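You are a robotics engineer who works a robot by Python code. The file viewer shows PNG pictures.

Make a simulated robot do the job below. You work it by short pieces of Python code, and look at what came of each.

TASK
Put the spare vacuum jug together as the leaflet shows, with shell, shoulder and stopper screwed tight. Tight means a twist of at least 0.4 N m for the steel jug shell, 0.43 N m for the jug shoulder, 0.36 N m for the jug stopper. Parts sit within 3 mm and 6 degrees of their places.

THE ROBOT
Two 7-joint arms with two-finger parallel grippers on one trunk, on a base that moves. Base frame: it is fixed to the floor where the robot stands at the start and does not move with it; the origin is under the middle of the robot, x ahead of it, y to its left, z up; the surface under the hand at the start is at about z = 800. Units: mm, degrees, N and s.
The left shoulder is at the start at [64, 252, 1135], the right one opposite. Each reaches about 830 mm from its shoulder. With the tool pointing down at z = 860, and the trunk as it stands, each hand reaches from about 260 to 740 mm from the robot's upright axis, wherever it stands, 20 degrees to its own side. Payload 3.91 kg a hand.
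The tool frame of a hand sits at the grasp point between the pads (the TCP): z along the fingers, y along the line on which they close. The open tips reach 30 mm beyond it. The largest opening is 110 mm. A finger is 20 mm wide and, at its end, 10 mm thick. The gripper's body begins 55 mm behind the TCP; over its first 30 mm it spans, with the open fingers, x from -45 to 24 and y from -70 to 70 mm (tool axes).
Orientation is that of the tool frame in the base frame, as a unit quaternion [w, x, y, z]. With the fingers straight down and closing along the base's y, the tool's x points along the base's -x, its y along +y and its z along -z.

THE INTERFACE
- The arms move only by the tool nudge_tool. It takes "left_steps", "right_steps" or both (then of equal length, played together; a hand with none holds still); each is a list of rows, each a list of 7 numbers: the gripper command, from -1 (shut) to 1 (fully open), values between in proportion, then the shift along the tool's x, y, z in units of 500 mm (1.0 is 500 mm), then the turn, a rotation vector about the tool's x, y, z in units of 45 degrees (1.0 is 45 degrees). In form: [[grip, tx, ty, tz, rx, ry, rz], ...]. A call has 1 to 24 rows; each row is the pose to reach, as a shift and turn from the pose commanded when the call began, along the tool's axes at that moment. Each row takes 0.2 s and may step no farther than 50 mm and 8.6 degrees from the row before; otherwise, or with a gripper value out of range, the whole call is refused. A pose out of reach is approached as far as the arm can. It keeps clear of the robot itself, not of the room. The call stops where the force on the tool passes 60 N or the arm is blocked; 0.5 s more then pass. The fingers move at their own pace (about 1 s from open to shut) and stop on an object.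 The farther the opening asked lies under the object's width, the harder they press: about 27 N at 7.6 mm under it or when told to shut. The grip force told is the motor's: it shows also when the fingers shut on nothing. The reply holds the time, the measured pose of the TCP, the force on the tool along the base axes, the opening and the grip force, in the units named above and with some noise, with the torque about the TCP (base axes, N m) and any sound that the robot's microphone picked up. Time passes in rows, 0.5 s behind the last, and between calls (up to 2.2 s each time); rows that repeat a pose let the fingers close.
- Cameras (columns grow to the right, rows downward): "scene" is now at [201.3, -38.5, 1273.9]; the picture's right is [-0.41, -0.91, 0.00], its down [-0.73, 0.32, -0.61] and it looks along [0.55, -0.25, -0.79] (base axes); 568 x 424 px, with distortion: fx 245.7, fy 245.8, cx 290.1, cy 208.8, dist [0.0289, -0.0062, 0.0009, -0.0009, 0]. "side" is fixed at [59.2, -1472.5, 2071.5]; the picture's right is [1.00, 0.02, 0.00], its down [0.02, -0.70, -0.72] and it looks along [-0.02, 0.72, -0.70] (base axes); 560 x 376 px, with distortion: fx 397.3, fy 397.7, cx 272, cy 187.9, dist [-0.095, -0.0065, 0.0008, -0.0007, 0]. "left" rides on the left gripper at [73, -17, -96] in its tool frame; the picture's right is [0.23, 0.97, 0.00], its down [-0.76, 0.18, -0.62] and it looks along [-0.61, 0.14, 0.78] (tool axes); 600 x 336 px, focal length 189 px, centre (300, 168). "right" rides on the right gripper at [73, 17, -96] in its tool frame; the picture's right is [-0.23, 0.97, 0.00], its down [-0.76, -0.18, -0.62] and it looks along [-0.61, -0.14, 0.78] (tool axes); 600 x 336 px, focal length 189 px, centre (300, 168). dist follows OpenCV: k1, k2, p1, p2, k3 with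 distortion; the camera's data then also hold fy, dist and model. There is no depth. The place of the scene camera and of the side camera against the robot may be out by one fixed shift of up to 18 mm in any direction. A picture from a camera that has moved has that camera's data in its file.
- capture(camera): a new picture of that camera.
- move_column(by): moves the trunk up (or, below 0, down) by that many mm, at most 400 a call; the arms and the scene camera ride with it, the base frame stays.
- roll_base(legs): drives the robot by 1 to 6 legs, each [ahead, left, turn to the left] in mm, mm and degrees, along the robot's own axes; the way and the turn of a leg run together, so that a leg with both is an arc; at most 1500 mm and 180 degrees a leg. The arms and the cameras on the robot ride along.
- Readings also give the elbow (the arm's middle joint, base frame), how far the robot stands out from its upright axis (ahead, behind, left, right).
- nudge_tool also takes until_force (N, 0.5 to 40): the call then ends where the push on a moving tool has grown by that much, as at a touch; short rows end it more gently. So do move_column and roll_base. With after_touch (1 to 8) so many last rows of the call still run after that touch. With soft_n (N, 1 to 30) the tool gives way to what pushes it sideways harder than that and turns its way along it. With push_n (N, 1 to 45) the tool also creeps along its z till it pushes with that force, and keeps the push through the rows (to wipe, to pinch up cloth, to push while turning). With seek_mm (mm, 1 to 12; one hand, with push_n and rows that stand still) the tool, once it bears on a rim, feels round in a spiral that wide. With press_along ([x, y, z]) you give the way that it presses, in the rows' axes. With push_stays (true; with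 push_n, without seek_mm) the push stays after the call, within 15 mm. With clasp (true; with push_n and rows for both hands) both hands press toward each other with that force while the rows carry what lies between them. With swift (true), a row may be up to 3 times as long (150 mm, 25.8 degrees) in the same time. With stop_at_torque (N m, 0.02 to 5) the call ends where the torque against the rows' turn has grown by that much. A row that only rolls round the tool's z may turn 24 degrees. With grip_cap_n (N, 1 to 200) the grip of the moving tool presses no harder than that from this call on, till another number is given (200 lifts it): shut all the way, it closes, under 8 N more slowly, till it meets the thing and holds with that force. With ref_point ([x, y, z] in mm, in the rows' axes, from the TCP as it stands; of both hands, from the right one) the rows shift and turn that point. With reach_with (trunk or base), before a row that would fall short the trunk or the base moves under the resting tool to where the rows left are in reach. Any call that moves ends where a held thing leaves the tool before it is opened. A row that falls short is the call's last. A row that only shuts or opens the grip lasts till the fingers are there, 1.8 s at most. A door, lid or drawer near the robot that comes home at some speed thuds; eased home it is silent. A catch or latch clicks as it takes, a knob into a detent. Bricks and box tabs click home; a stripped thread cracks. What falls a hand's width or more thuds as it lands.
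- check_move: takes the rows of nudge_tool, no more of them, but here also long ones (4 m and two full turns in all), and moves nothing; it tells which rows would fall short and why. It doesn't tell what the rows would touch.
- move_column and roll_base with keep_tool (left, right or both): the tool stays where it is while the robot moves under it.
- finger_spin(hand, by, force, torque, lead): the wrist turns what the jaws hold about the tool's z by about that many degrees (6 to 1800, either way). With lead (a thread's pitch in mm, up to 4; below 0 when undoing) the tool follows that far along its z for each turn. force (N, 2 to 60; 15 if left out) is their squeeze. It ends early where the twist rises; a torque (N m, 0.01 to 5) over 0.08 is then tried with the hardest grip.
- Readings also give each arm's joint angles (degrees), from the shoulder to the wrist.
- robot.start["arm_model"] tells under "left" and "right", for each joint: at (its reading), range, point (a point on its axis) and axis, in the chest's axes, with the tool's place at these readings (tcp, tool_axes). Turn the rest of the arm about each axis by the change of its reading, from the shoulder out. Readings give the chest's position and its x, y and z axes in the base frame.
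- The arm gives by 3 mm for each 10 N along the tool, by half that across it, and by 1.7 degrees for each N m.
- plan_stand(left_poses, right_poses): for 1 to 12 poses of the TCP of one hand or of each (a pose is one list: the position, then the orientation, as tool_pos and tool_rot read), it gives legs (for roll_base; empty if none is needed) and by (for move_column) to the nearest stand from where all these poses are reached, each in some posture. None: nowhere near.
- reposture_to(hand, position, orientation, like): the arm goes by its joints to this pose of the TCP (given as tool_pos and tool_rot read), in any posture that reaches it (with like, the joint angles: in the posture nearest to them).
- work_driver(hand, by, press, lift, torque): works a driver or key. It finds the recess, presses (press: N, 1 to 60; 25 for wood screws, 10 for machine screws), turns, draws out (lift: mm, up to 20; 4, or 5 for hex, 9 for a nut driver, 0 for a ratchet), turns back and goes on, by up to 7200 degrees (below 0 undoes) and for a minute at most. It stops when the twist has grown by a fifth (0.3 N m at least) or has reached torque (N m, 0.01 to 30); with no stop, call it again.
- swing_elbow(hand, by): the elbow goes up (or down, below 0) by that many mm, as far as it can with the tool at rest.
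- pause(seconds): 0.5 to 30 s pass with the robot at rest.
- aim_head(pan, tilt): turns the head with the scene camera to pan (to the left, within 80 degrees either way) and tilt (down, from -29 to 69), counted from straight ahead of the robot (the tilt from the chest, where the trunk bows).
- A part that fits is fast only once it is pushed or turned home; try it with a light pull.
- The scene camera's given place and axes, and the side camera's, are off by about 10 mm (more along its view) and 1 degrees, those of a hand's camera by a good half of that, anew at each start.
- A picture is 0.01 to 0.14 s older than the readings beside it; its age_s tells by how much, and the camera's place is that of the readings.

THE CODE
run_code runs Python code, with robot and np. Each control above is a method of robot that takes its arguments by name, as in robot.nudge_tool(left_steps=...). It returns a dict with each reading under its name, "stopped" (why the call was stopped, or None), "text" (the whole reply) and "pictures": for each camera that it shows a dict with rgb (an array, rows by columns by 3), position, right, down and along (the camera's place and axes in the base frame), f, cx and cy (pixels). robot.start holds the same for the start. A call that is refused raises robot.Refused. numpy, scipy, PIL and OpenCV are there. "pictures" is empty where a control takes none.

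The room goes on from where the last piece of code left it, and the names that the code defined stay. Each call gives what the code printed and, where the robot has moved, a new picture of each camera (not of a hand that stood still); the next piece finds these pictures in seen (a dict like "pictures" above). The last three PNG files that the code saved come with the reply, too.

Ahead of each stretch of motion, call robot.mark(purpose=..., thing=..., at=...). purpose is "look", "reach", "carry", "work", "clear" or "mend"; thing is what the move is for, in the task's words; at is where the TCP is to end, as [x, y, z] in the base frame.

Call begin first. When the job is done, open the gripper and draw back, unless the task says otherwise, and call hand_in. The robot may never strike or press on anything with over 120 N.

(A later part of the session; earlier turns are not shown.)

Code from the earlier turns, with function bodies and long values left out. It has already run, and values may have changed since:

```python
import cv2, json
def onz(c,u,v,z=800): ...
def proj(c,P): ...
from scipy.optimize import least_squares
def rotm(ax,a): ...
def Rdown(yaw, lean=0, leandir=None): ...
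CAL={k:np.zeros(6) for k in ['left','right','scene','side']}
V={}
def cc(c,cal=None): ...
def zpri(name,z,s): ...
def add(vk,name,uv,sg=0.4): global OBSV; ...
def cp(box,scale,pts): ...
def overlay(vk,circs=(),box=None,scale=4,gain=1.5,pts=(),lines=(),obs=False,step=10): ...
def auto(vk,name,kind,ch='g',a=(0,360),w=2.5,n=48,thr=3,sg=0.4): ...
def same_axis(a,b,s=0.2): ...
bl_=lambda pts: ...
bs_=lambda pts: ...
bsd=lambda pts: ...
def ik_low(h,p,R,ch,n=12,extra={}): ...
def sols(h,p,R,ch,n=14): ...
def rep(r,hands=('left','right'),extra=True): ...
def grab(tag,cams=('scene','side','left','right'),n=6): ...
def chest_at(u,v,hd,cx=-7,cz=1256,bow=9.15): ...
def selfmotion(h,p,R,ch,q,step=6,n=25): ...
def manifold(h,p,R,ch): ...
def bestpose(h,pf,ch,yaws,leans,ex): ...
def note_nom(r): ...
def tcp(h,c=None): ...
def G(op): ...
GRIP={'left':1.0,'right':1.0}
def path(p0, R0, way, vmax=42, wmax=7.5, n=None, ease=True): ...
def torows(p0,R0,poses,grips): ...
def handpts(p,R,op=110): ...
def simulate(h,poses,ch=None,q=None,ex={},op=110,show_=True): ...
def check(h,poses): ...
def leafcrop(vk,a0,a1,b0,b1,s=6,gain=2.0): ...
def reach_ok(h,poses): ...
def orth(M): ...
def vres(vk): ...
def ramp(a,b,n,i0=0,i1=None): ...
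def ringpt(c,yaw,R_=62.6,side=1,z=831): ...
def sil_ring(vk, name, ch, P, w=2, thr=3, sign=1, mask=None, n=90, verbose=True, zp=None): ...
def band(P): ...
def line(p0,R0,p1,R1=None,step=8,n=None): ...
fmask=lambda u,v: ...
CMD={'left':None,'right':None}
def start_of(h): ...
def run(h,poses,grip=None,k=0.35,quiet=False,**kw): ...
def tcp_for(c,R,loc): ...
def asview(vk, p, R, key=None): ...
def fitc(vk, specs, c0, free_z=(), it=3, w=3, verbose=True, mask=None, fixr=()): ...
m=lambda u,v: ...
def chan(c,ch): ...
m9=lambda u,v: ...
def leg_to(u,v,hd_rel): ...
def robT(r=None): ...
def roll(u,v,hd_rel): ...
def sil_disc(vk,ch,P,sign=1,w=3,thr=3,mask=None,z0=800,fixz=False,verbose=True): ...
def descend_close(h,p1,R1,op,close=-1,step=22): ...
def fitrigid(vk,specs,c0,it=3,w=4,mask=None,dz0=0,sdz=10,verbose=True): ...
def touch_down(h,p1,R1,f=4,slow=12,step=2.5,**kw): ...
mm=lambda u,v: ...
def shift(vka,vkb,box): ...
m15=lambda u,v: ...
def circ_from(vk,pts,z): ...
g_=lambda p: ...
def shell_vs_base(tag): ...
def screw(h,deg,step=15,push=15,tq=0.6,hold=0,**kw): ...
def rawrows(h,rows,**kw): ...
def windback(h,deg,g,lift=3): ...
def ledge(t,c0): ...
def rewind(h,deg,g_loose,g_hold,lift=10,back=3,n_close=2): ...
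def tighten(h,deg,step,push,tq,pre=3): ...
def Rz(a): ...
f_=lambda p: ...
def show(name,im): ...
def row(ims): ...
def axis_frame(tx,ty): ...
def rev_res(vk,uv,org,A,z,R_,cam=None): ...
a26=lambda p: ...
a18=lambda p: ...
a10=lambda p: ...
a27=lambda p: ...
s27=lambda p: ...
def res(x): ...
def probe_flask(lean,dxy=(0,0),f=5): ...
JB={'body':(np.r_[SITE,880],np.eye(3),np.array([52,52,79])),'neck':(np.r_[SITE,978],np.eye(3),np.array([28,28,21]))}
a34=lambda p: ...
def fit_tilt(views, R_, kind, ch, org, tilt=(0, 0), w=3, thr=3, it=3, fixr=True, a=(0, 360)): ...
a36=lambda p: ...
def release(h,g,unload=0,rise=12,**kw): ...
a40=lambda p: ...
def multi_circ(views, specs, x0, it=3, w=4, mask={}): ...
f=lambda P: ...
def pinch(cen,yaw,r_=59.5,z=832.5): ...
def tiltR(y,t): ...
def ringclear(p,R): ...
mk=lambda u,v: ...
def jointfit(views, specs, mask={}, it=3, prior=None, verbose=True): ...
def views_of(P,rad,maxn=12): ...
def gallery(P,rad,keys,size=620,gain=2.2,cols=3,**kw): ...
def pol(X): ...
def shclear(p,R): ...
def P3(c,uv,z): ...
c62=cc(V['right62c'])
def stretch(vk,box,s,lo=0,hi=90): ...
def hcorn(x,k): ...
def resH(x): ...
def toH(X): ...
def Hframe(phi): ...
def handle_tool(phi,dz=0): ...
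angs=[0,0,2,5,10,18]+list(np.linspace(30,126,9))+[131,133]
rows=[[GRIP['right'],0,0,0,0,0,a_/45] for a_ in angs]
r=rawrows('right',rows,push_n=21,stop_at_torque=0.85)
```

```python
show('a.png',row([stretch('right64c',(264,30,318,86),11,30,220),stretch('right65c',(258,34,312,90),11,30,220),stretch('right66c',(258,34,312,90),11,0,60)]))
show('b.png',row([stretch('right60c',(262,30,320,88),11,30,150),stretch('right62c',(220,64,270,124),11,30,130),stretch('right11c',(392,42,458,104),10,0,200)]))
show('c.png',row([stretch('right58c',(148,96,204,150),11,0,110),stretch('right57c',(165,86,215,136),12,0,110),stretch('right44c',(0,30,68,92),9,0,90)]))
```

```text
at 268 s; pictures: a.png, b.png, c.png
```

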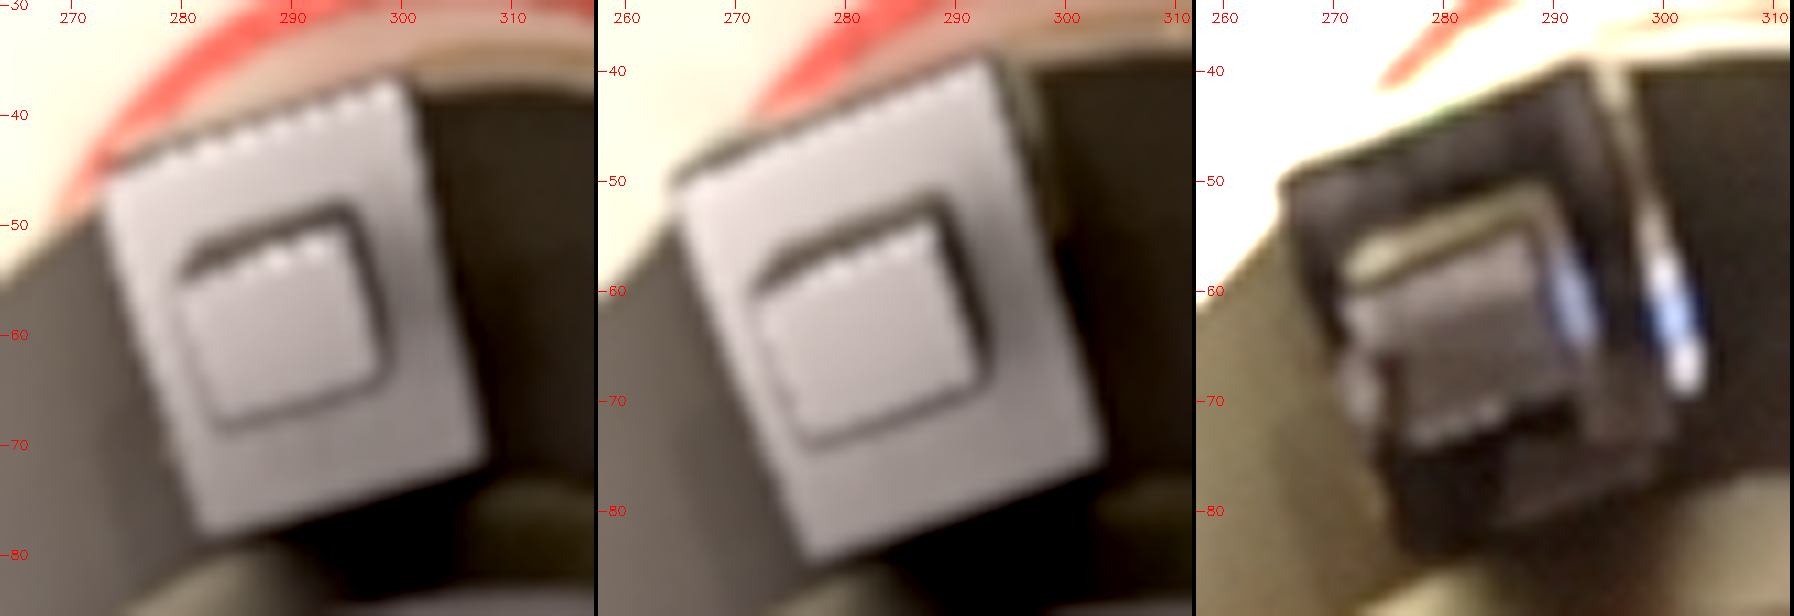

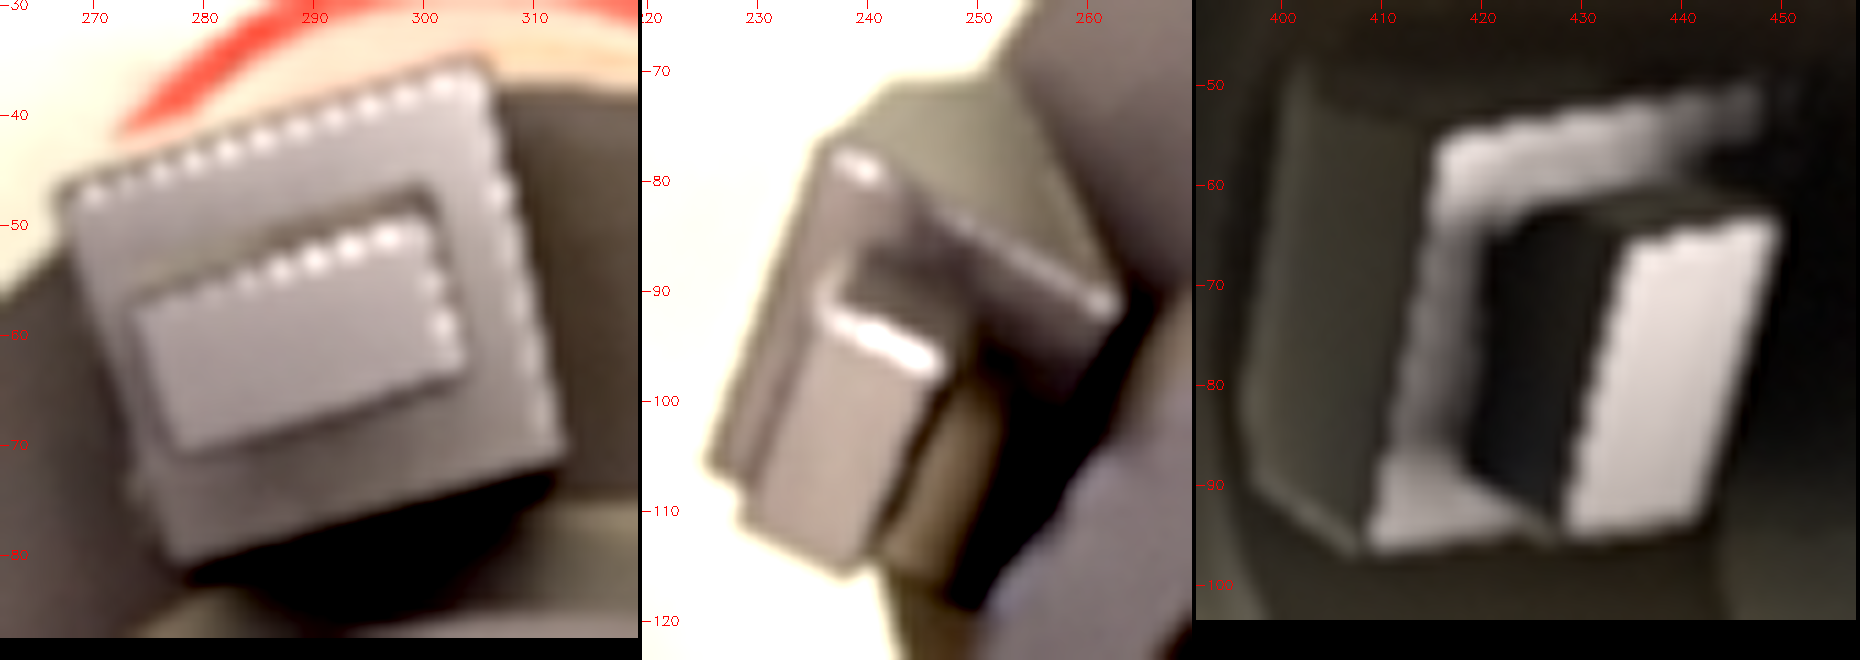

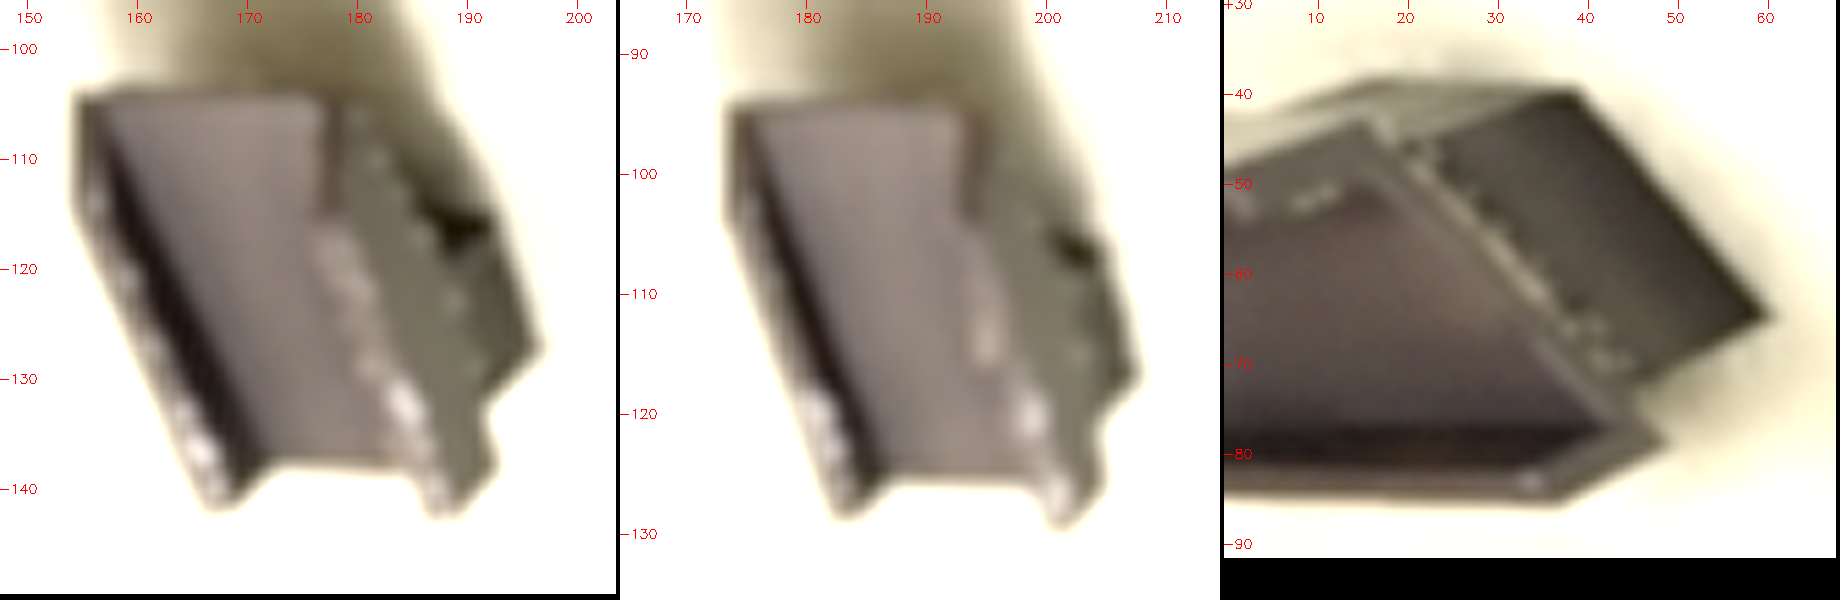

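```python
print(CAL['right'])
keys=[k for k in V if k.startswith('right') and k.endswith('c') and int(k[5:-1])>=28]
raw={k:V[k[:-1]] for k in keys}
def blob(c,P,rad,chf,frac=.5):
    c2=cc(c);d=np.array(P)-c2['position']
    if d@c2['along']<30: return None
    uv=proj(c2,np.array(P,float)+rad*np.array([[1,0,0],[-1,0,0],[0,1,0],[0,-1,0],[.7,.7,0],[-.7,.7,0],[.7,-.7,0],[-.7,-.7,0]]));lo=np.floor(uv.min(0)).astype(int);hi=np.ceil(uv.max(0)).astype(int)
    if lo[0]<0 or lo[1]<0 or hi[0]>599 or hi[1]>225: return None
    im=c['rgb'][lo[1]:hi[1]+1,lo[0]:hi[0]+1].astype(float);s=chf(im);bg=np.median(s);mx=np.percentile(s,99.5)
    if mx-bg<.15: return None
    w=np.clip((s-bg)/(mx-bg)-.3,0,.4)
    if max(w[0].max(),w[-1].max(),w[:,0].max(),w[:,-1].max())>.1: return None
    U,Vv=np.meshgrid(np.arange(lo[0],hi[0]+1),np.arange(lo[1],hi[1]+1));N=(U-300)**2+(Vv-168)**2+189**2;w=w*N**-1.5
    D=np.stack([(U-300)/np.sqrt(N),(Vv-168)/np.sqrt(N),189/np.sqrt(N)],-1);m=(D*w[...,None]).sum((0,1));return np.array([300+189*m[0]/m[2],168+189*m[1]/m[2]]),c['rgb'][lo[1]:hi[1]+1,lo[0]:hi[0]+1]
yel=lambda im:((im[...,0]+im[...,1])/2-im[...,2])/(im.mean(-1)+15)
red=lambda im:(im[...,0]-im[...,1])/(im.mean(-1)+15)
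tg={'pin':([468,-558,806],32,yel),'lever':([655,215,805],42,red)}
OB=[];th=[]
for k in keys:
    for n,(P,rad,f_) in tg.items():
        b_=blob(raw[k],P,rad,f_)
        if b_: 
            OB.append((k,n,b_[0]));t_=cv2.resize(b_[1],(150,150));cv2.putText(t_,k[5:],(3,15),0,.5,(0,0,255),1);th.append(t_);print(k,n,b_[0].round(1),onz(cc(raw[k]),*b_[0],806).round(1))
while len(th)%12: th.append(np.zeros_like(th[0]))
show('a.png',np.vstack([np.hstack(th[i:i+12]) for i in range(0,len(th),12)]))
```

```text
[-9.18449006 -0.15963917  7.88145591  0.32545171  0.73422999 -0.15119397]
right28c lever [449.2  98.9] [647.4 207.  806. ]
right29c lever [475.8 123.6] [648.2 208.1 806. ]
right31c lever [470.1 118.4] [647.5 208.2 806. ]
right38c lever [427.6 199. ] [650.6 209.9 806. ]
right40c lever [455.4 161.9] [648.6 209.2 806. ]
right42c lever [460.2 169.5] [648.9 209.4 806. ]
right43c lever [457.  165.3] [647.8 208.9 806. ]
right46c lever [498.9 109.2] [649.3 209.9 806. ]
right47c lever [507.7 115.7] [647.  208.1 806. ]
right48c pin [73.1 85.6] [ 469.1 -556.5  806. ]
right48c lever [532.4 122.7] [648.  209.3 806. ]
right49c pin [71.  84.8] [ 470.  -554.9  806. ]
right49c lever [532.7 122.8] [649.1 211.1 806. ]
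right52c pin [143.  131.1] [ 468.4 -554.8  806. ]
right53c pin [142.6 132. ] [ 468.8 -557.1  806. ]
right54c pin [147.8 129.7] [ 469.8 -556.4  806. ]
right55c pin [148.9 128.9] [ 468.7 -555.7  806. ]
right56c pin [153.2 126.2] [ 469.1 -555.4  806. ]
right59c pin [486.1 122. ] [ 468.8 -563.   806. ]
right60c pin [493.7 125.8] [ 467.6 -562.2  806. ]
right62c pin [399.4 196.6] [ 465.8 -561.9  806. ]
right65c lever [142.5 181.8] [647.2 203.6 806. ]
right66c pin [49.  56.8] [ 468.7 -556.1  806. ]
right66c lever [511.1 143.1] [647.8 208.4 806. ]
at 268 s; pictures: a.png
```

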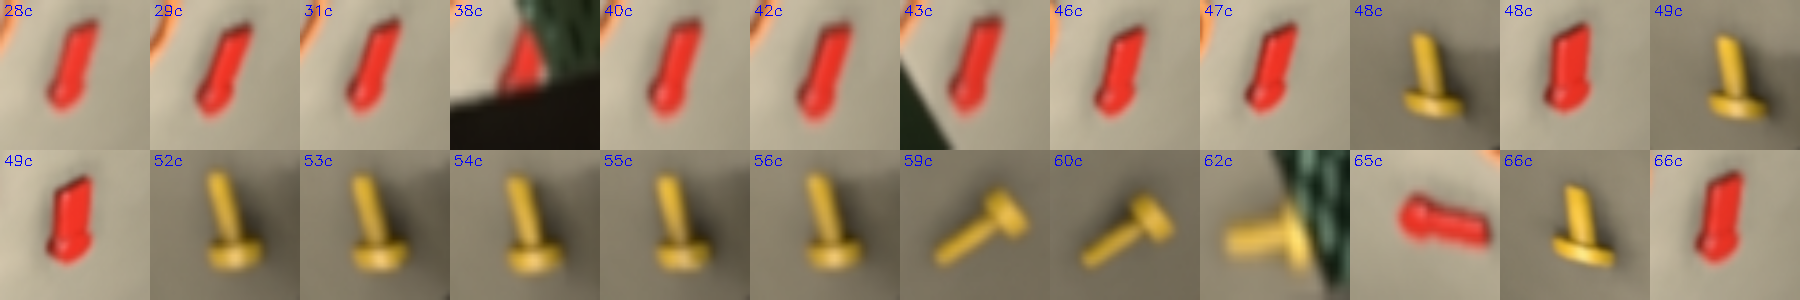

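```python
def spout_pts(x):
    # x: block bottom centre xy, azimuth of outward, pitch; dims
    cx,cy,az,pitch,ba,bt,bh,a0,a1,w,z0,z1,zw,sl=x
    R=Rz(az)@rotm([0,1,0],np.radians(pitch));o=np.array([cx,cy,800.])+Rz(az)@[ba/2,0,0]
    f=lambda a_,t_,z_:o+R@np.array([a_-ba/2,t_,z_])
    P={}
    for sg,n in ((1,'L'),(-1,'R')):
        P['bi'+n]=f(-ba/2,sg*bt/2,0);P['bo'+n]=f(ba/2,sg*bt/2,0)
        P['fi'+n]=f(a0,sg*w/2,z0);P['wi'+n]=f(a0,sg*w/2,zw);P['fo'+n]=f(a1,sg*w/2,z1);P['wo'+n]=f(a1-sl,sg*w/2,zw+z1-z0)
    return P
obsS={'right58c':{'foL':(154.3,103.6),'woL':(154.3,114.5),'wiL':(166.6,142.0),'wiR':(188.8,142.6),'fiR':(192.8,138.0),'biR':(196.8,127.3),'boR':(192.3,115.0),'foR':(179.5,104.0)},
'right57c':{'foL':(173.2,93.9),'woL':(173.2,103.5),'wiL':(182.6,128.8),'wiR':(202.0,129.6),'fiR':(204.9,126.0),'biR':(208.0,117.0),'boR':(204.3,105.5),'foR':(194.7,94.2)},
'right44c':{'boR':(16.0,38.2),'biR':(38.6,39.6),'biL':(60.8,64.8),'fiL':(49.0,78.8),'wiL':(36.7,85.8),'fiR':(15,42.8)}}
def resS(x,wt=.35):
    P=spout_pts(x[:14]);out=[]
    for i,(vk,ob) in enumerate(obsS.items()):
        c=cc(V[vk]);off=x[14+3*i:17+3*i]
        for k,uv in ob.items(): out+=list(proj(c,(P[k]+off)[None])[0]-uv)
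    return np.r_[out,x[14:]*wt,(x[6]-15)]
x0=np.r_[648,-498,-114,0,13,15,15,-10,25,22,15,15,22,3,np.zeros(9)]
s=least_squares(resS,x0);XS=s.x;print(dict(zip('cx cy az pitch ba bt bh a0 a1 w z0 z1 zw sl'.split(),XS[:14].round(1).tolist())),XS[14:].reshape(-1,3).round(1),np.sqrt(np.mean(s.fun**2)).round(2))
def spout_lines(x):
    P=spout_pts(x);return [np.array([P[k] for k in l_]) for l_ in (['biL','boL','boR','biR','biL'],['fiL','foL','woL','wiL','fiL','fiR','foR','woR','wiR','fiR'],['foL','foR'])]
show('a.png',gallery([645,-505,812],26,['right58c','right44c','right43c','right66c','right56c','right62c'],gain=2.2,lines=spout_lines(XS[:14])))
```

```text
{'cx': 649.4, 'cy': -498.7, 'az': -114.8, 'pitch': -0.5, 'ba': 13.6, 'bt': 15.5, 'bh': 15.0, 'a0': -9.5, 'a1': 24.8, 'w': 20.4, 'z0': 17.1, 'z1': 18.2, 'zw': 25.7, 'sl': 7.1} [[-1.3 -1.  -1.8]
 [-1.5 -0.4 -1.3]
 [ 2.9  1.4 -0.9]] 0.46
at 268 s; pictures: a.png
```

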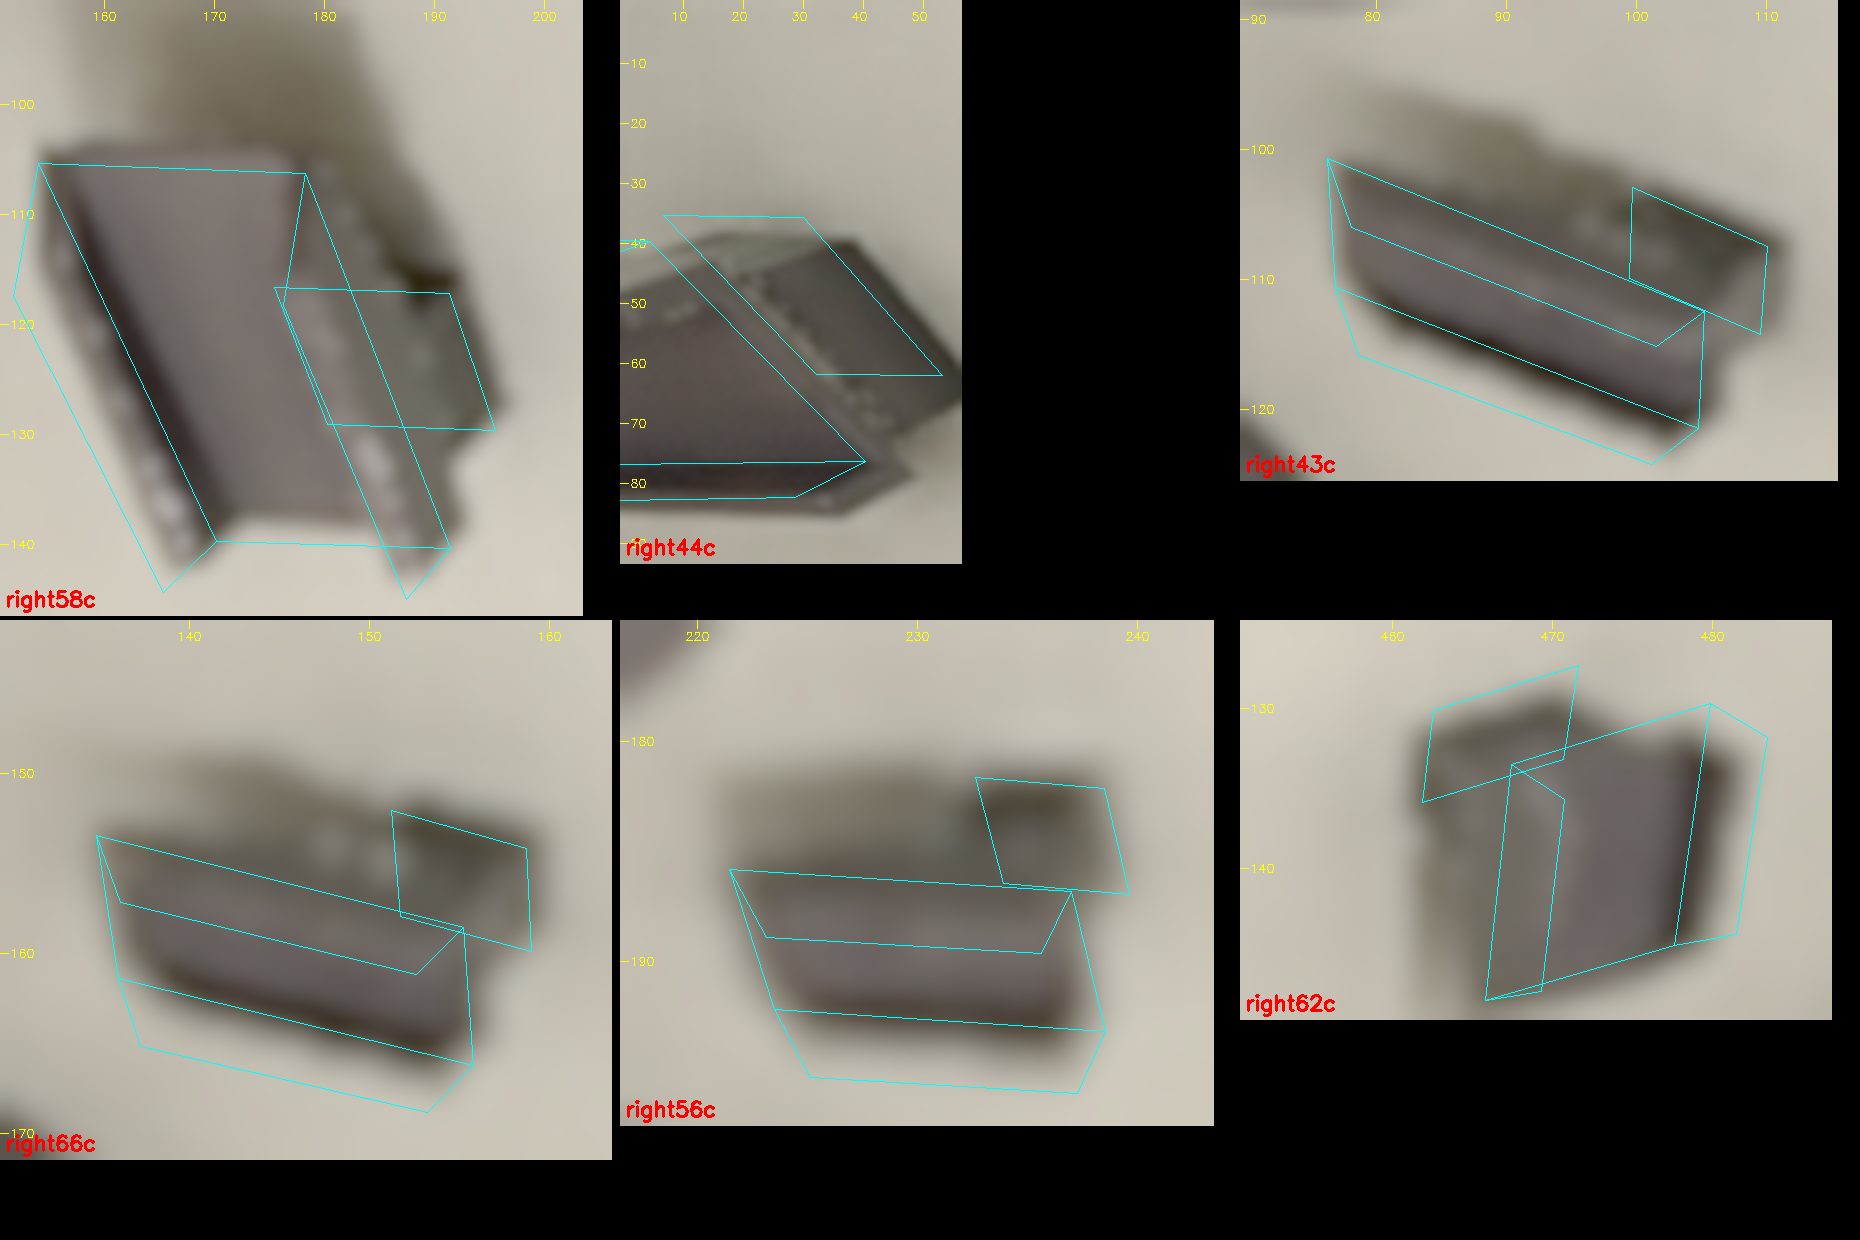

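```python
c66=cc(V['right66c']);c60=cc(V['right60c']);c65=cc(V['right65c'])
def quad(c,uvs,z,cen):
    X=np.array([onz(c,u,v,z)[:2] for u,v in uvs]);m=X.mean(0);t_=(X[1]-X[0]+X[2]-X[3])/2;a_=(X[0]-X[3]+X[1]-X[2])/2
    d=m-cen;print('centre',m.round(2),'R %.2f az %.1f'%(np.linalg.norm(d),np.degrees(np.arctan2(d[1],d[0]))),'tang %.1f rad %.1f'%(np.linalg.norm(t_),np.linalg.norm(a_)),'edge az %.1f %.1f'%(np.degrees(np.arctan2(a_[1],a_[0])),np.degrees(np.arctan2(t_[1],t_[0]))));return m
xs=multi_circ(['right65c'],[('-','g',3,(-100,30),1025.4,2)],[511,-191,42.6]);
x66=fitrigid('right66c',[[1002.5,19.72,'+','R',(-70,90),3]],[511,-191],sdz=.01)
x65=fitrigid('right65c',[[1002.5,19.72,'+','R',(70,220),3]],[511,-191],sdz=.01)
print(CMD['right'][0])
pegN=[(271.8,60.3),(287.3,53.5),(292.2,68.0),(276.3,74.2)];lugN=[(264.3,50.3),(293.3,38.5),(303.7,75.3),(276.8,85.0)]
cen=CMD['right'][0][:2]
for z in (1011.4,1009.5): quad(c66,pegN,z,cen)
quad(c66,lugN,998.9,cen)
print('wide');cen60=np.array([510.24,-192.72])
for z in (1016.2,1014.3): quad(c60,[(273.8,57.2),(300.4,48.8),(304.0,62.8),(277.6,71.0)],z,cen60)
quad(c60,[(266.6,46.3),(306.0,34.8),(313.0,71.0),(277.5,81.3)],1003.7,cen60)
cen62=np.array([508.5,-192.2]);
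for z in (1013.8,1012): quad(c62,[(228.3,110.8),(235.5,91.3),(247.0,96.0),(238.2,116.0)],z,cen62)
show('a.png',overlay('right66c',[(*cen,1025.4,42.6),(*cen,1025.4,34.2)],box=(230,20,390,215),scale=7,gain=2.2))
```

```text
[ 510.91 -190.84   42.24] [45] [0.02] 0.26
right66c centre [ 511.82 -191.11] dz 0.0 n [60] mean res [0.02] rms 0.09
right65c centre [ 510.2  -190.06] dz 0.0 n [42] mean res [0.04] rms 0.2
[ 511.25171959 -190.70365162 1031.92235854]
centre [ 458.84 -205.54] R 54.47 az -164.2 tang 8.8 rad 6.8 edge az -164.9 107.4
centre [ 459.15 -205.7 ] R 54.22 az -163.9 tang 9.0 rad 7.0 edge az -164.9 107.4
centre [ 460.5  -204.97] R 52.72 az -164.3 tang 17.2 rad 19.0 edge az -165.0 106.1
wide
centre [ 560.52 -172.35] R 54.25 az 22.1 tang 15.1 rad 6.9 edge az 22.4 -67.3
centre [ 560.22 -172.31] R 53.99 az 22.2 tang 15.4 rad 7.0 edge az 22.4 -67.3
centre [ 559.14 -173.15] R 52.68 az 21.8 tang 23.4 rad 19.4 edge az 21.9 -68.4
centre [ 496.44 -138.41] R 55.12 az 102.6 tang 14.8 rad 6.9 edge az 105.1 11.3
centre [ 495.57 -138.41] R 55.32 az 103.5 tang 15.0 rad 7.0 edge az 105.1 11.3
at 268 s; pictures: a.png
```

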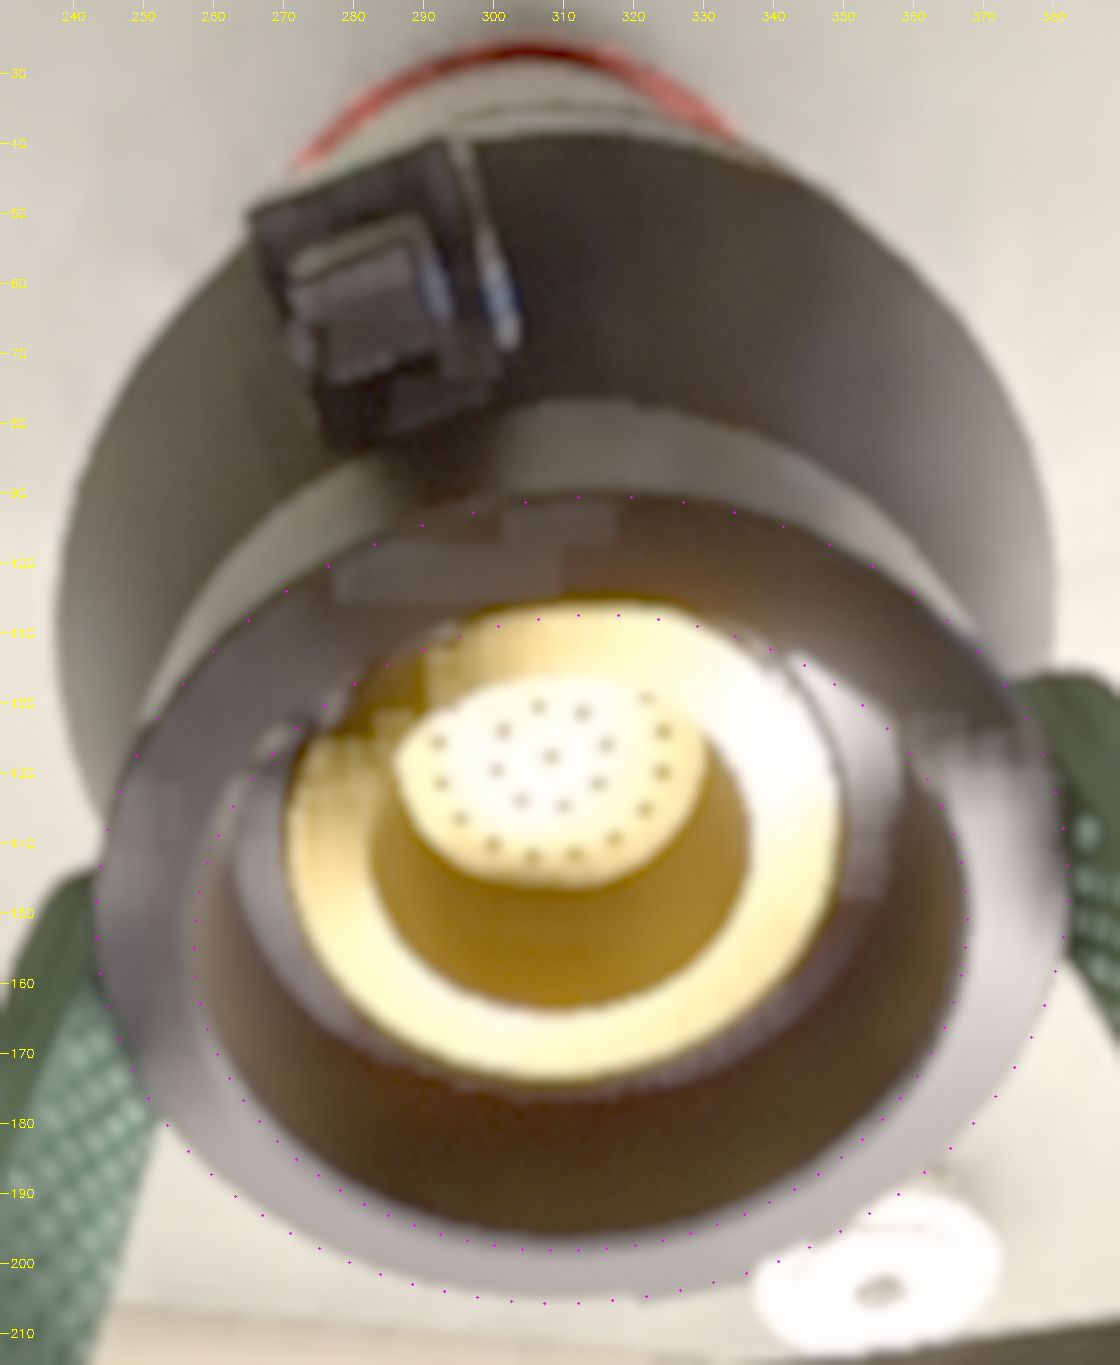

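```python
PEGN=np.array([459.0,-205.6]);SITE=np.array([511.0,-190.9])
robot.mark(purpose='clear',thing='jug shoulder',at=[511.0,-190.9,1050.0])
p0,R0=CMD['right'];g0=GRIP['right']
rows=[[g0,0,0,-6.5/500,0,0,-1/45],[G(98),0,0,-7/500,0,0,-1/45],[G(98),0,0,-7/500,0,0,-1/45],[G(98),0,0,-14/500,0,0,-1/45],[G(98),0,0,-28/500,0,0,-1/45]]
rawrows('right',rows)
grab('67',('right',));asview('right67',*CMD['right'],key='right67c')
p0,R0=CMD['right'];Rsp=Rdown(65.2);osp=np.array([np.cos(np.radians(-114.8)),np.sin(np.radians(-114.8)),0])
psp=np.array([648.6,-499.0,841.0])+3*osp;ph=psp+[0,0,26]
way=[(p0+[4,-8,20],Rdown(13)),(np.array([560,-300,1060.]),Rdown(30)),(np.array([625,-450,950.]),Rdown(54)),(ph,Rsp)]
poses=path(p0,R0,way)
JB['neck']=(np.array([511.0,-190.9,998.]),np.eye(3),np.array([40,40,28]))
simulate('right',poses,ex=JB,op=98)
robot.mark(purpose='reach',thing='spout',at=[float(x) for x in psp])
if reach_ok('right',poses):
    run('right',poses,ramp(G(98),G(34),len(poses),3,9))
    grab('68',('right',));asview('right68',*CMD['right'],key='right68c')
    show('a.png',row([overlay('right68c',box=(270,80,345,160),scale=12,gain=2.2,lines=spout_lines(XS[:14])),stretch('right68c',(270,80,345,160),12,0,110)]))
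```

```text
t 269.2 tcp [ 512.2 -191.6 1051.1] yaw 10.2 tilt [ 0.2 -0.1] F [0.1, 0.0, -0.3] T [-0.02, -0.03, -0.02] open 98.3 grip 0.2 None
rows 12 end q [ 40.  80. -57.  69.  91. -64. -45.] elbow [ 378. -568. 1193.] {'leaflet': (103, 0), 'cabinet': (29, 3), 'wall': (54, 11), 'counter': (37, 11), 'body': (58, 3), 'neck': (8, 2)}
t 272.0 right tcp [ 647.3 -502.2  866. ] err [-0.1 -0.5 -1. ] [-0.2  0.2 -0.1] rd-cam [0.8 0.5 1.3]
  F [0.7, -0.2, -0.5] T [-0.01, -0.02, 0.03] open 34.1 grip 0.0 q [42, 80, -60, 69, 91, -64, -45] elbow [380, -566, 1195]
  | right joints allow a turn about the tool's z of: [210.0, -120.0]
at 272 s; pictures: scene, right, side, a.png
```

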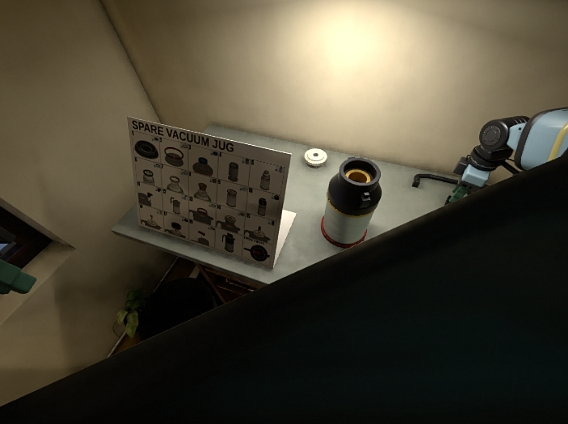

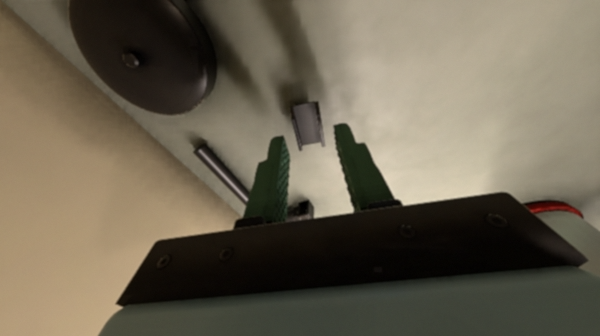

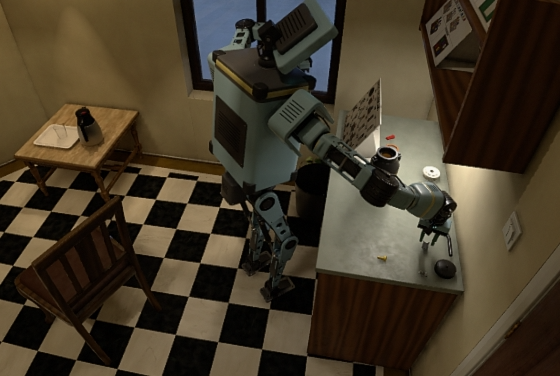

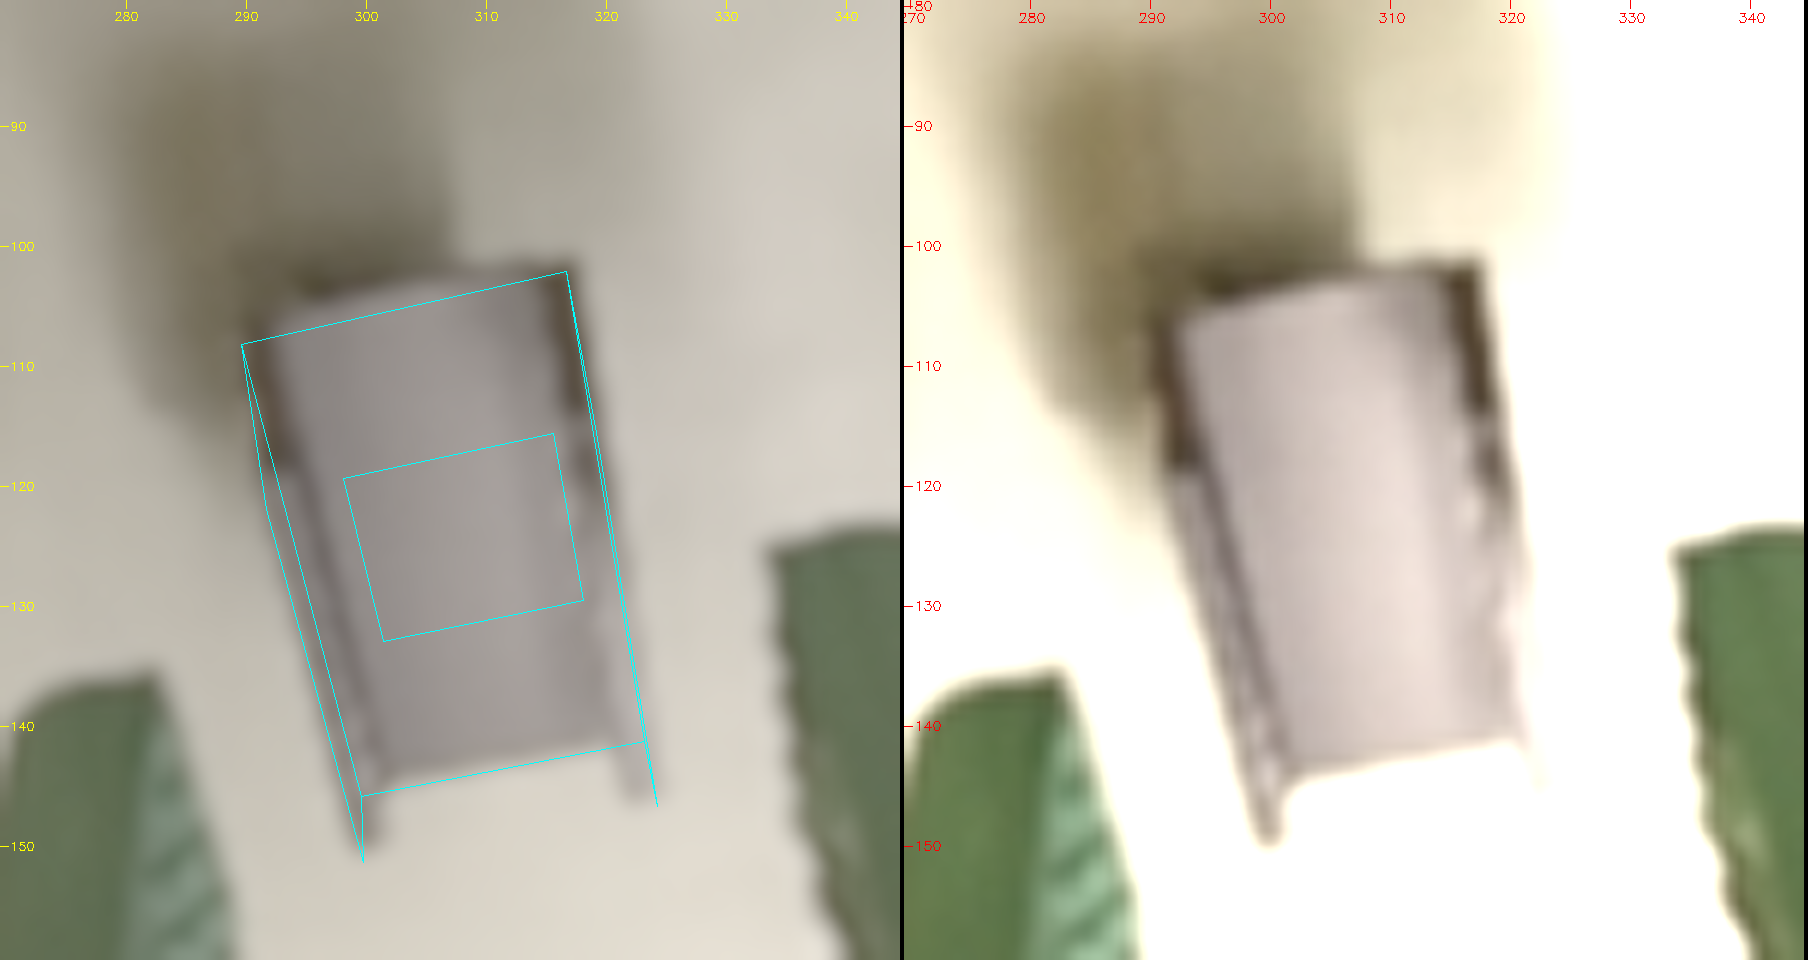

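```python
obsS['right68c']={'foL':(289.6,105.7),'foR':(317.8,100.9),'wiL':(298.8,150.6),'wiR':(323.9,146.3),'woL':(290.8,119.2)}
def resS2(x):
    r_=resS(x);r_[-1-12:-1]*=np.repeat([1,1,.6,30],3);return r_
s=least_squares(resS2,np.r_[XS[:14],np.zeros(12)]);XS=s.x;print(dict(zip('cx cy az pitch ba bt bh a0 a1 w z0 z1 zw sl'.split(),XS[:14].round(1).tolist())),XS[14:].reshape(-1,3).round(1),np.sqrt(np.mean(s.fun**2)).round(2))
c68=cc(V['right68c']);ob=obsS['right68c']
A_,B_=onz(c68,*ob['foL'],818),onz(c68,*ob['foR'],818);C_,D_=onz(c68,*ob['wiL'],825),onz(c68,*ob['wiR'],825)
d_=(A_+B_-C_-D_)/2;print(np.degrees(np.arctan2(d_[1],d_[0])),np.degrees(np.arctan2(*(B_-A_)[1::-1])),np.linalg.norm(B_-A_),np.linalg.norm(C_-D_),(A_+B_)/2,(C_+D_)/2)
show('a.png',overlay('right68c',box=(270,80,345,160),scale=12,gain=2.2,lines=spout_lines(XS[:14])))
```

```text
{'cx': 648.8, 'cy': -499.9, 'az': -115.6, 'pitch': -1.2, 'ba': 13.5, 'bt': 15.5, 'bh': 15.0, 'a0': -9.4, 'a1': 25.2, 'w': 20.5, 'z0': 17.4, 'z1': 18.4, 'zw': 25.9, 'sl': 6.9} [[-0.7  0.2 -2.1]
 [-0.9  0.8 -1.5]
 [ 3.3  2.5 -0.9]
 [ 0.  -0.   0. ]] 0.46
-116.7114116753563 152.1745199933589 20.944852142601455 20.78305406276146 [ 637.92432709 -521.87417359  818.        ] [ 653.74612569 -490.43163141  825.        ]
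at 272 s; pictures: a.png
```

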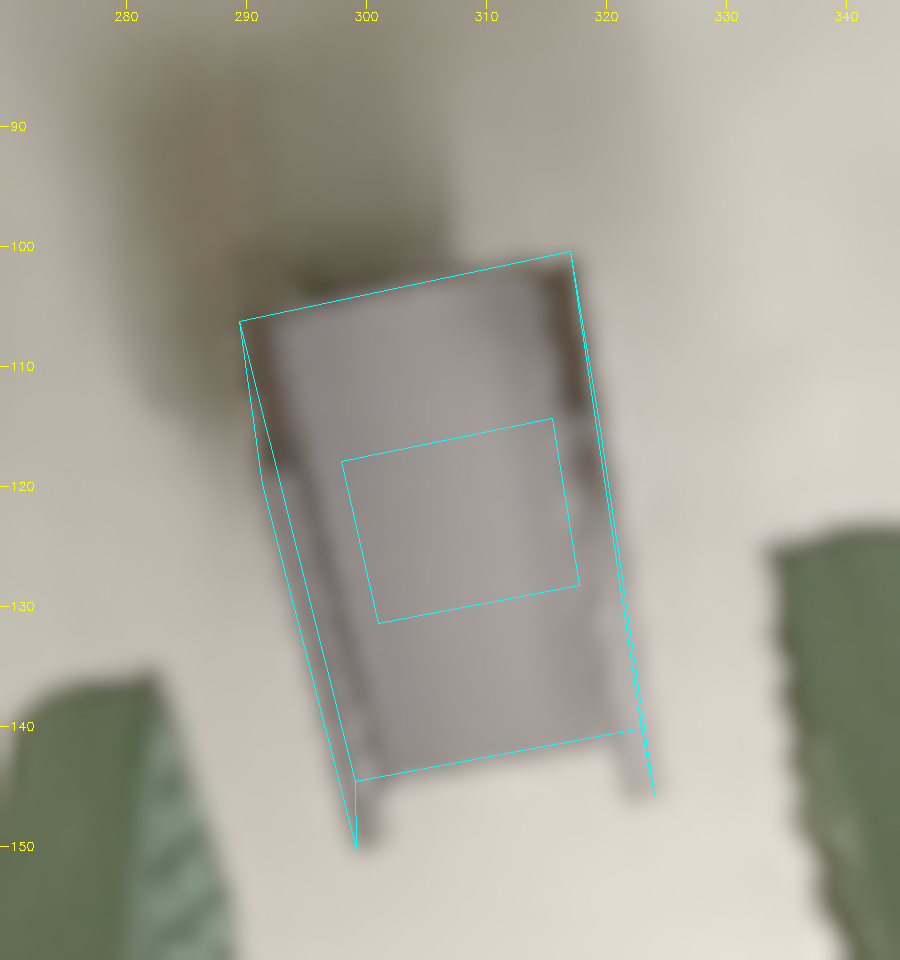

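```python
azs=-116.5;Rsp=Rdown(azs+180);osp=np.array([np.cos(np.radians(azs)),np.sin(np.radians(azs)),0])
psp=np.array([649.0,-499.9,841.0])+3*osp
r=descend_close('right',psp,Rsp,G(32),close=-1)
grab('69',('right',));asview('right69',*CMD['right'],key='right69c')
XS1=XS[:14].copy();XS1[:3]=[649.0,-499.9,azs]
show('a.png',row([overlay('right69c',box=(275,95,345,175),scale=12,gain=2.2,lines=spout_lines(XS1)),stretch('right69c',(275,95,345,175),12,0,110)]))
```

```text
t 273.5 right tcp [ 646.9 -500.7  841.8] err [-0.7  1.9  0.8] [-0.3  0.1 -0. ] rd-cam [ 0.7 -0.2  0.1]
  F [-0.3, -0.2, -0.2] T [0.01, 0.0, 0.0] open 20.7 grip 27.0 q [41, 77, -60, 66, 90, -62, -44] elbow [385, -558, 1178]
  | right joints allow a turn about the tool's z of: [210.0, -120.0]
at 274 s; pictures: scene, right, side, a.png
```

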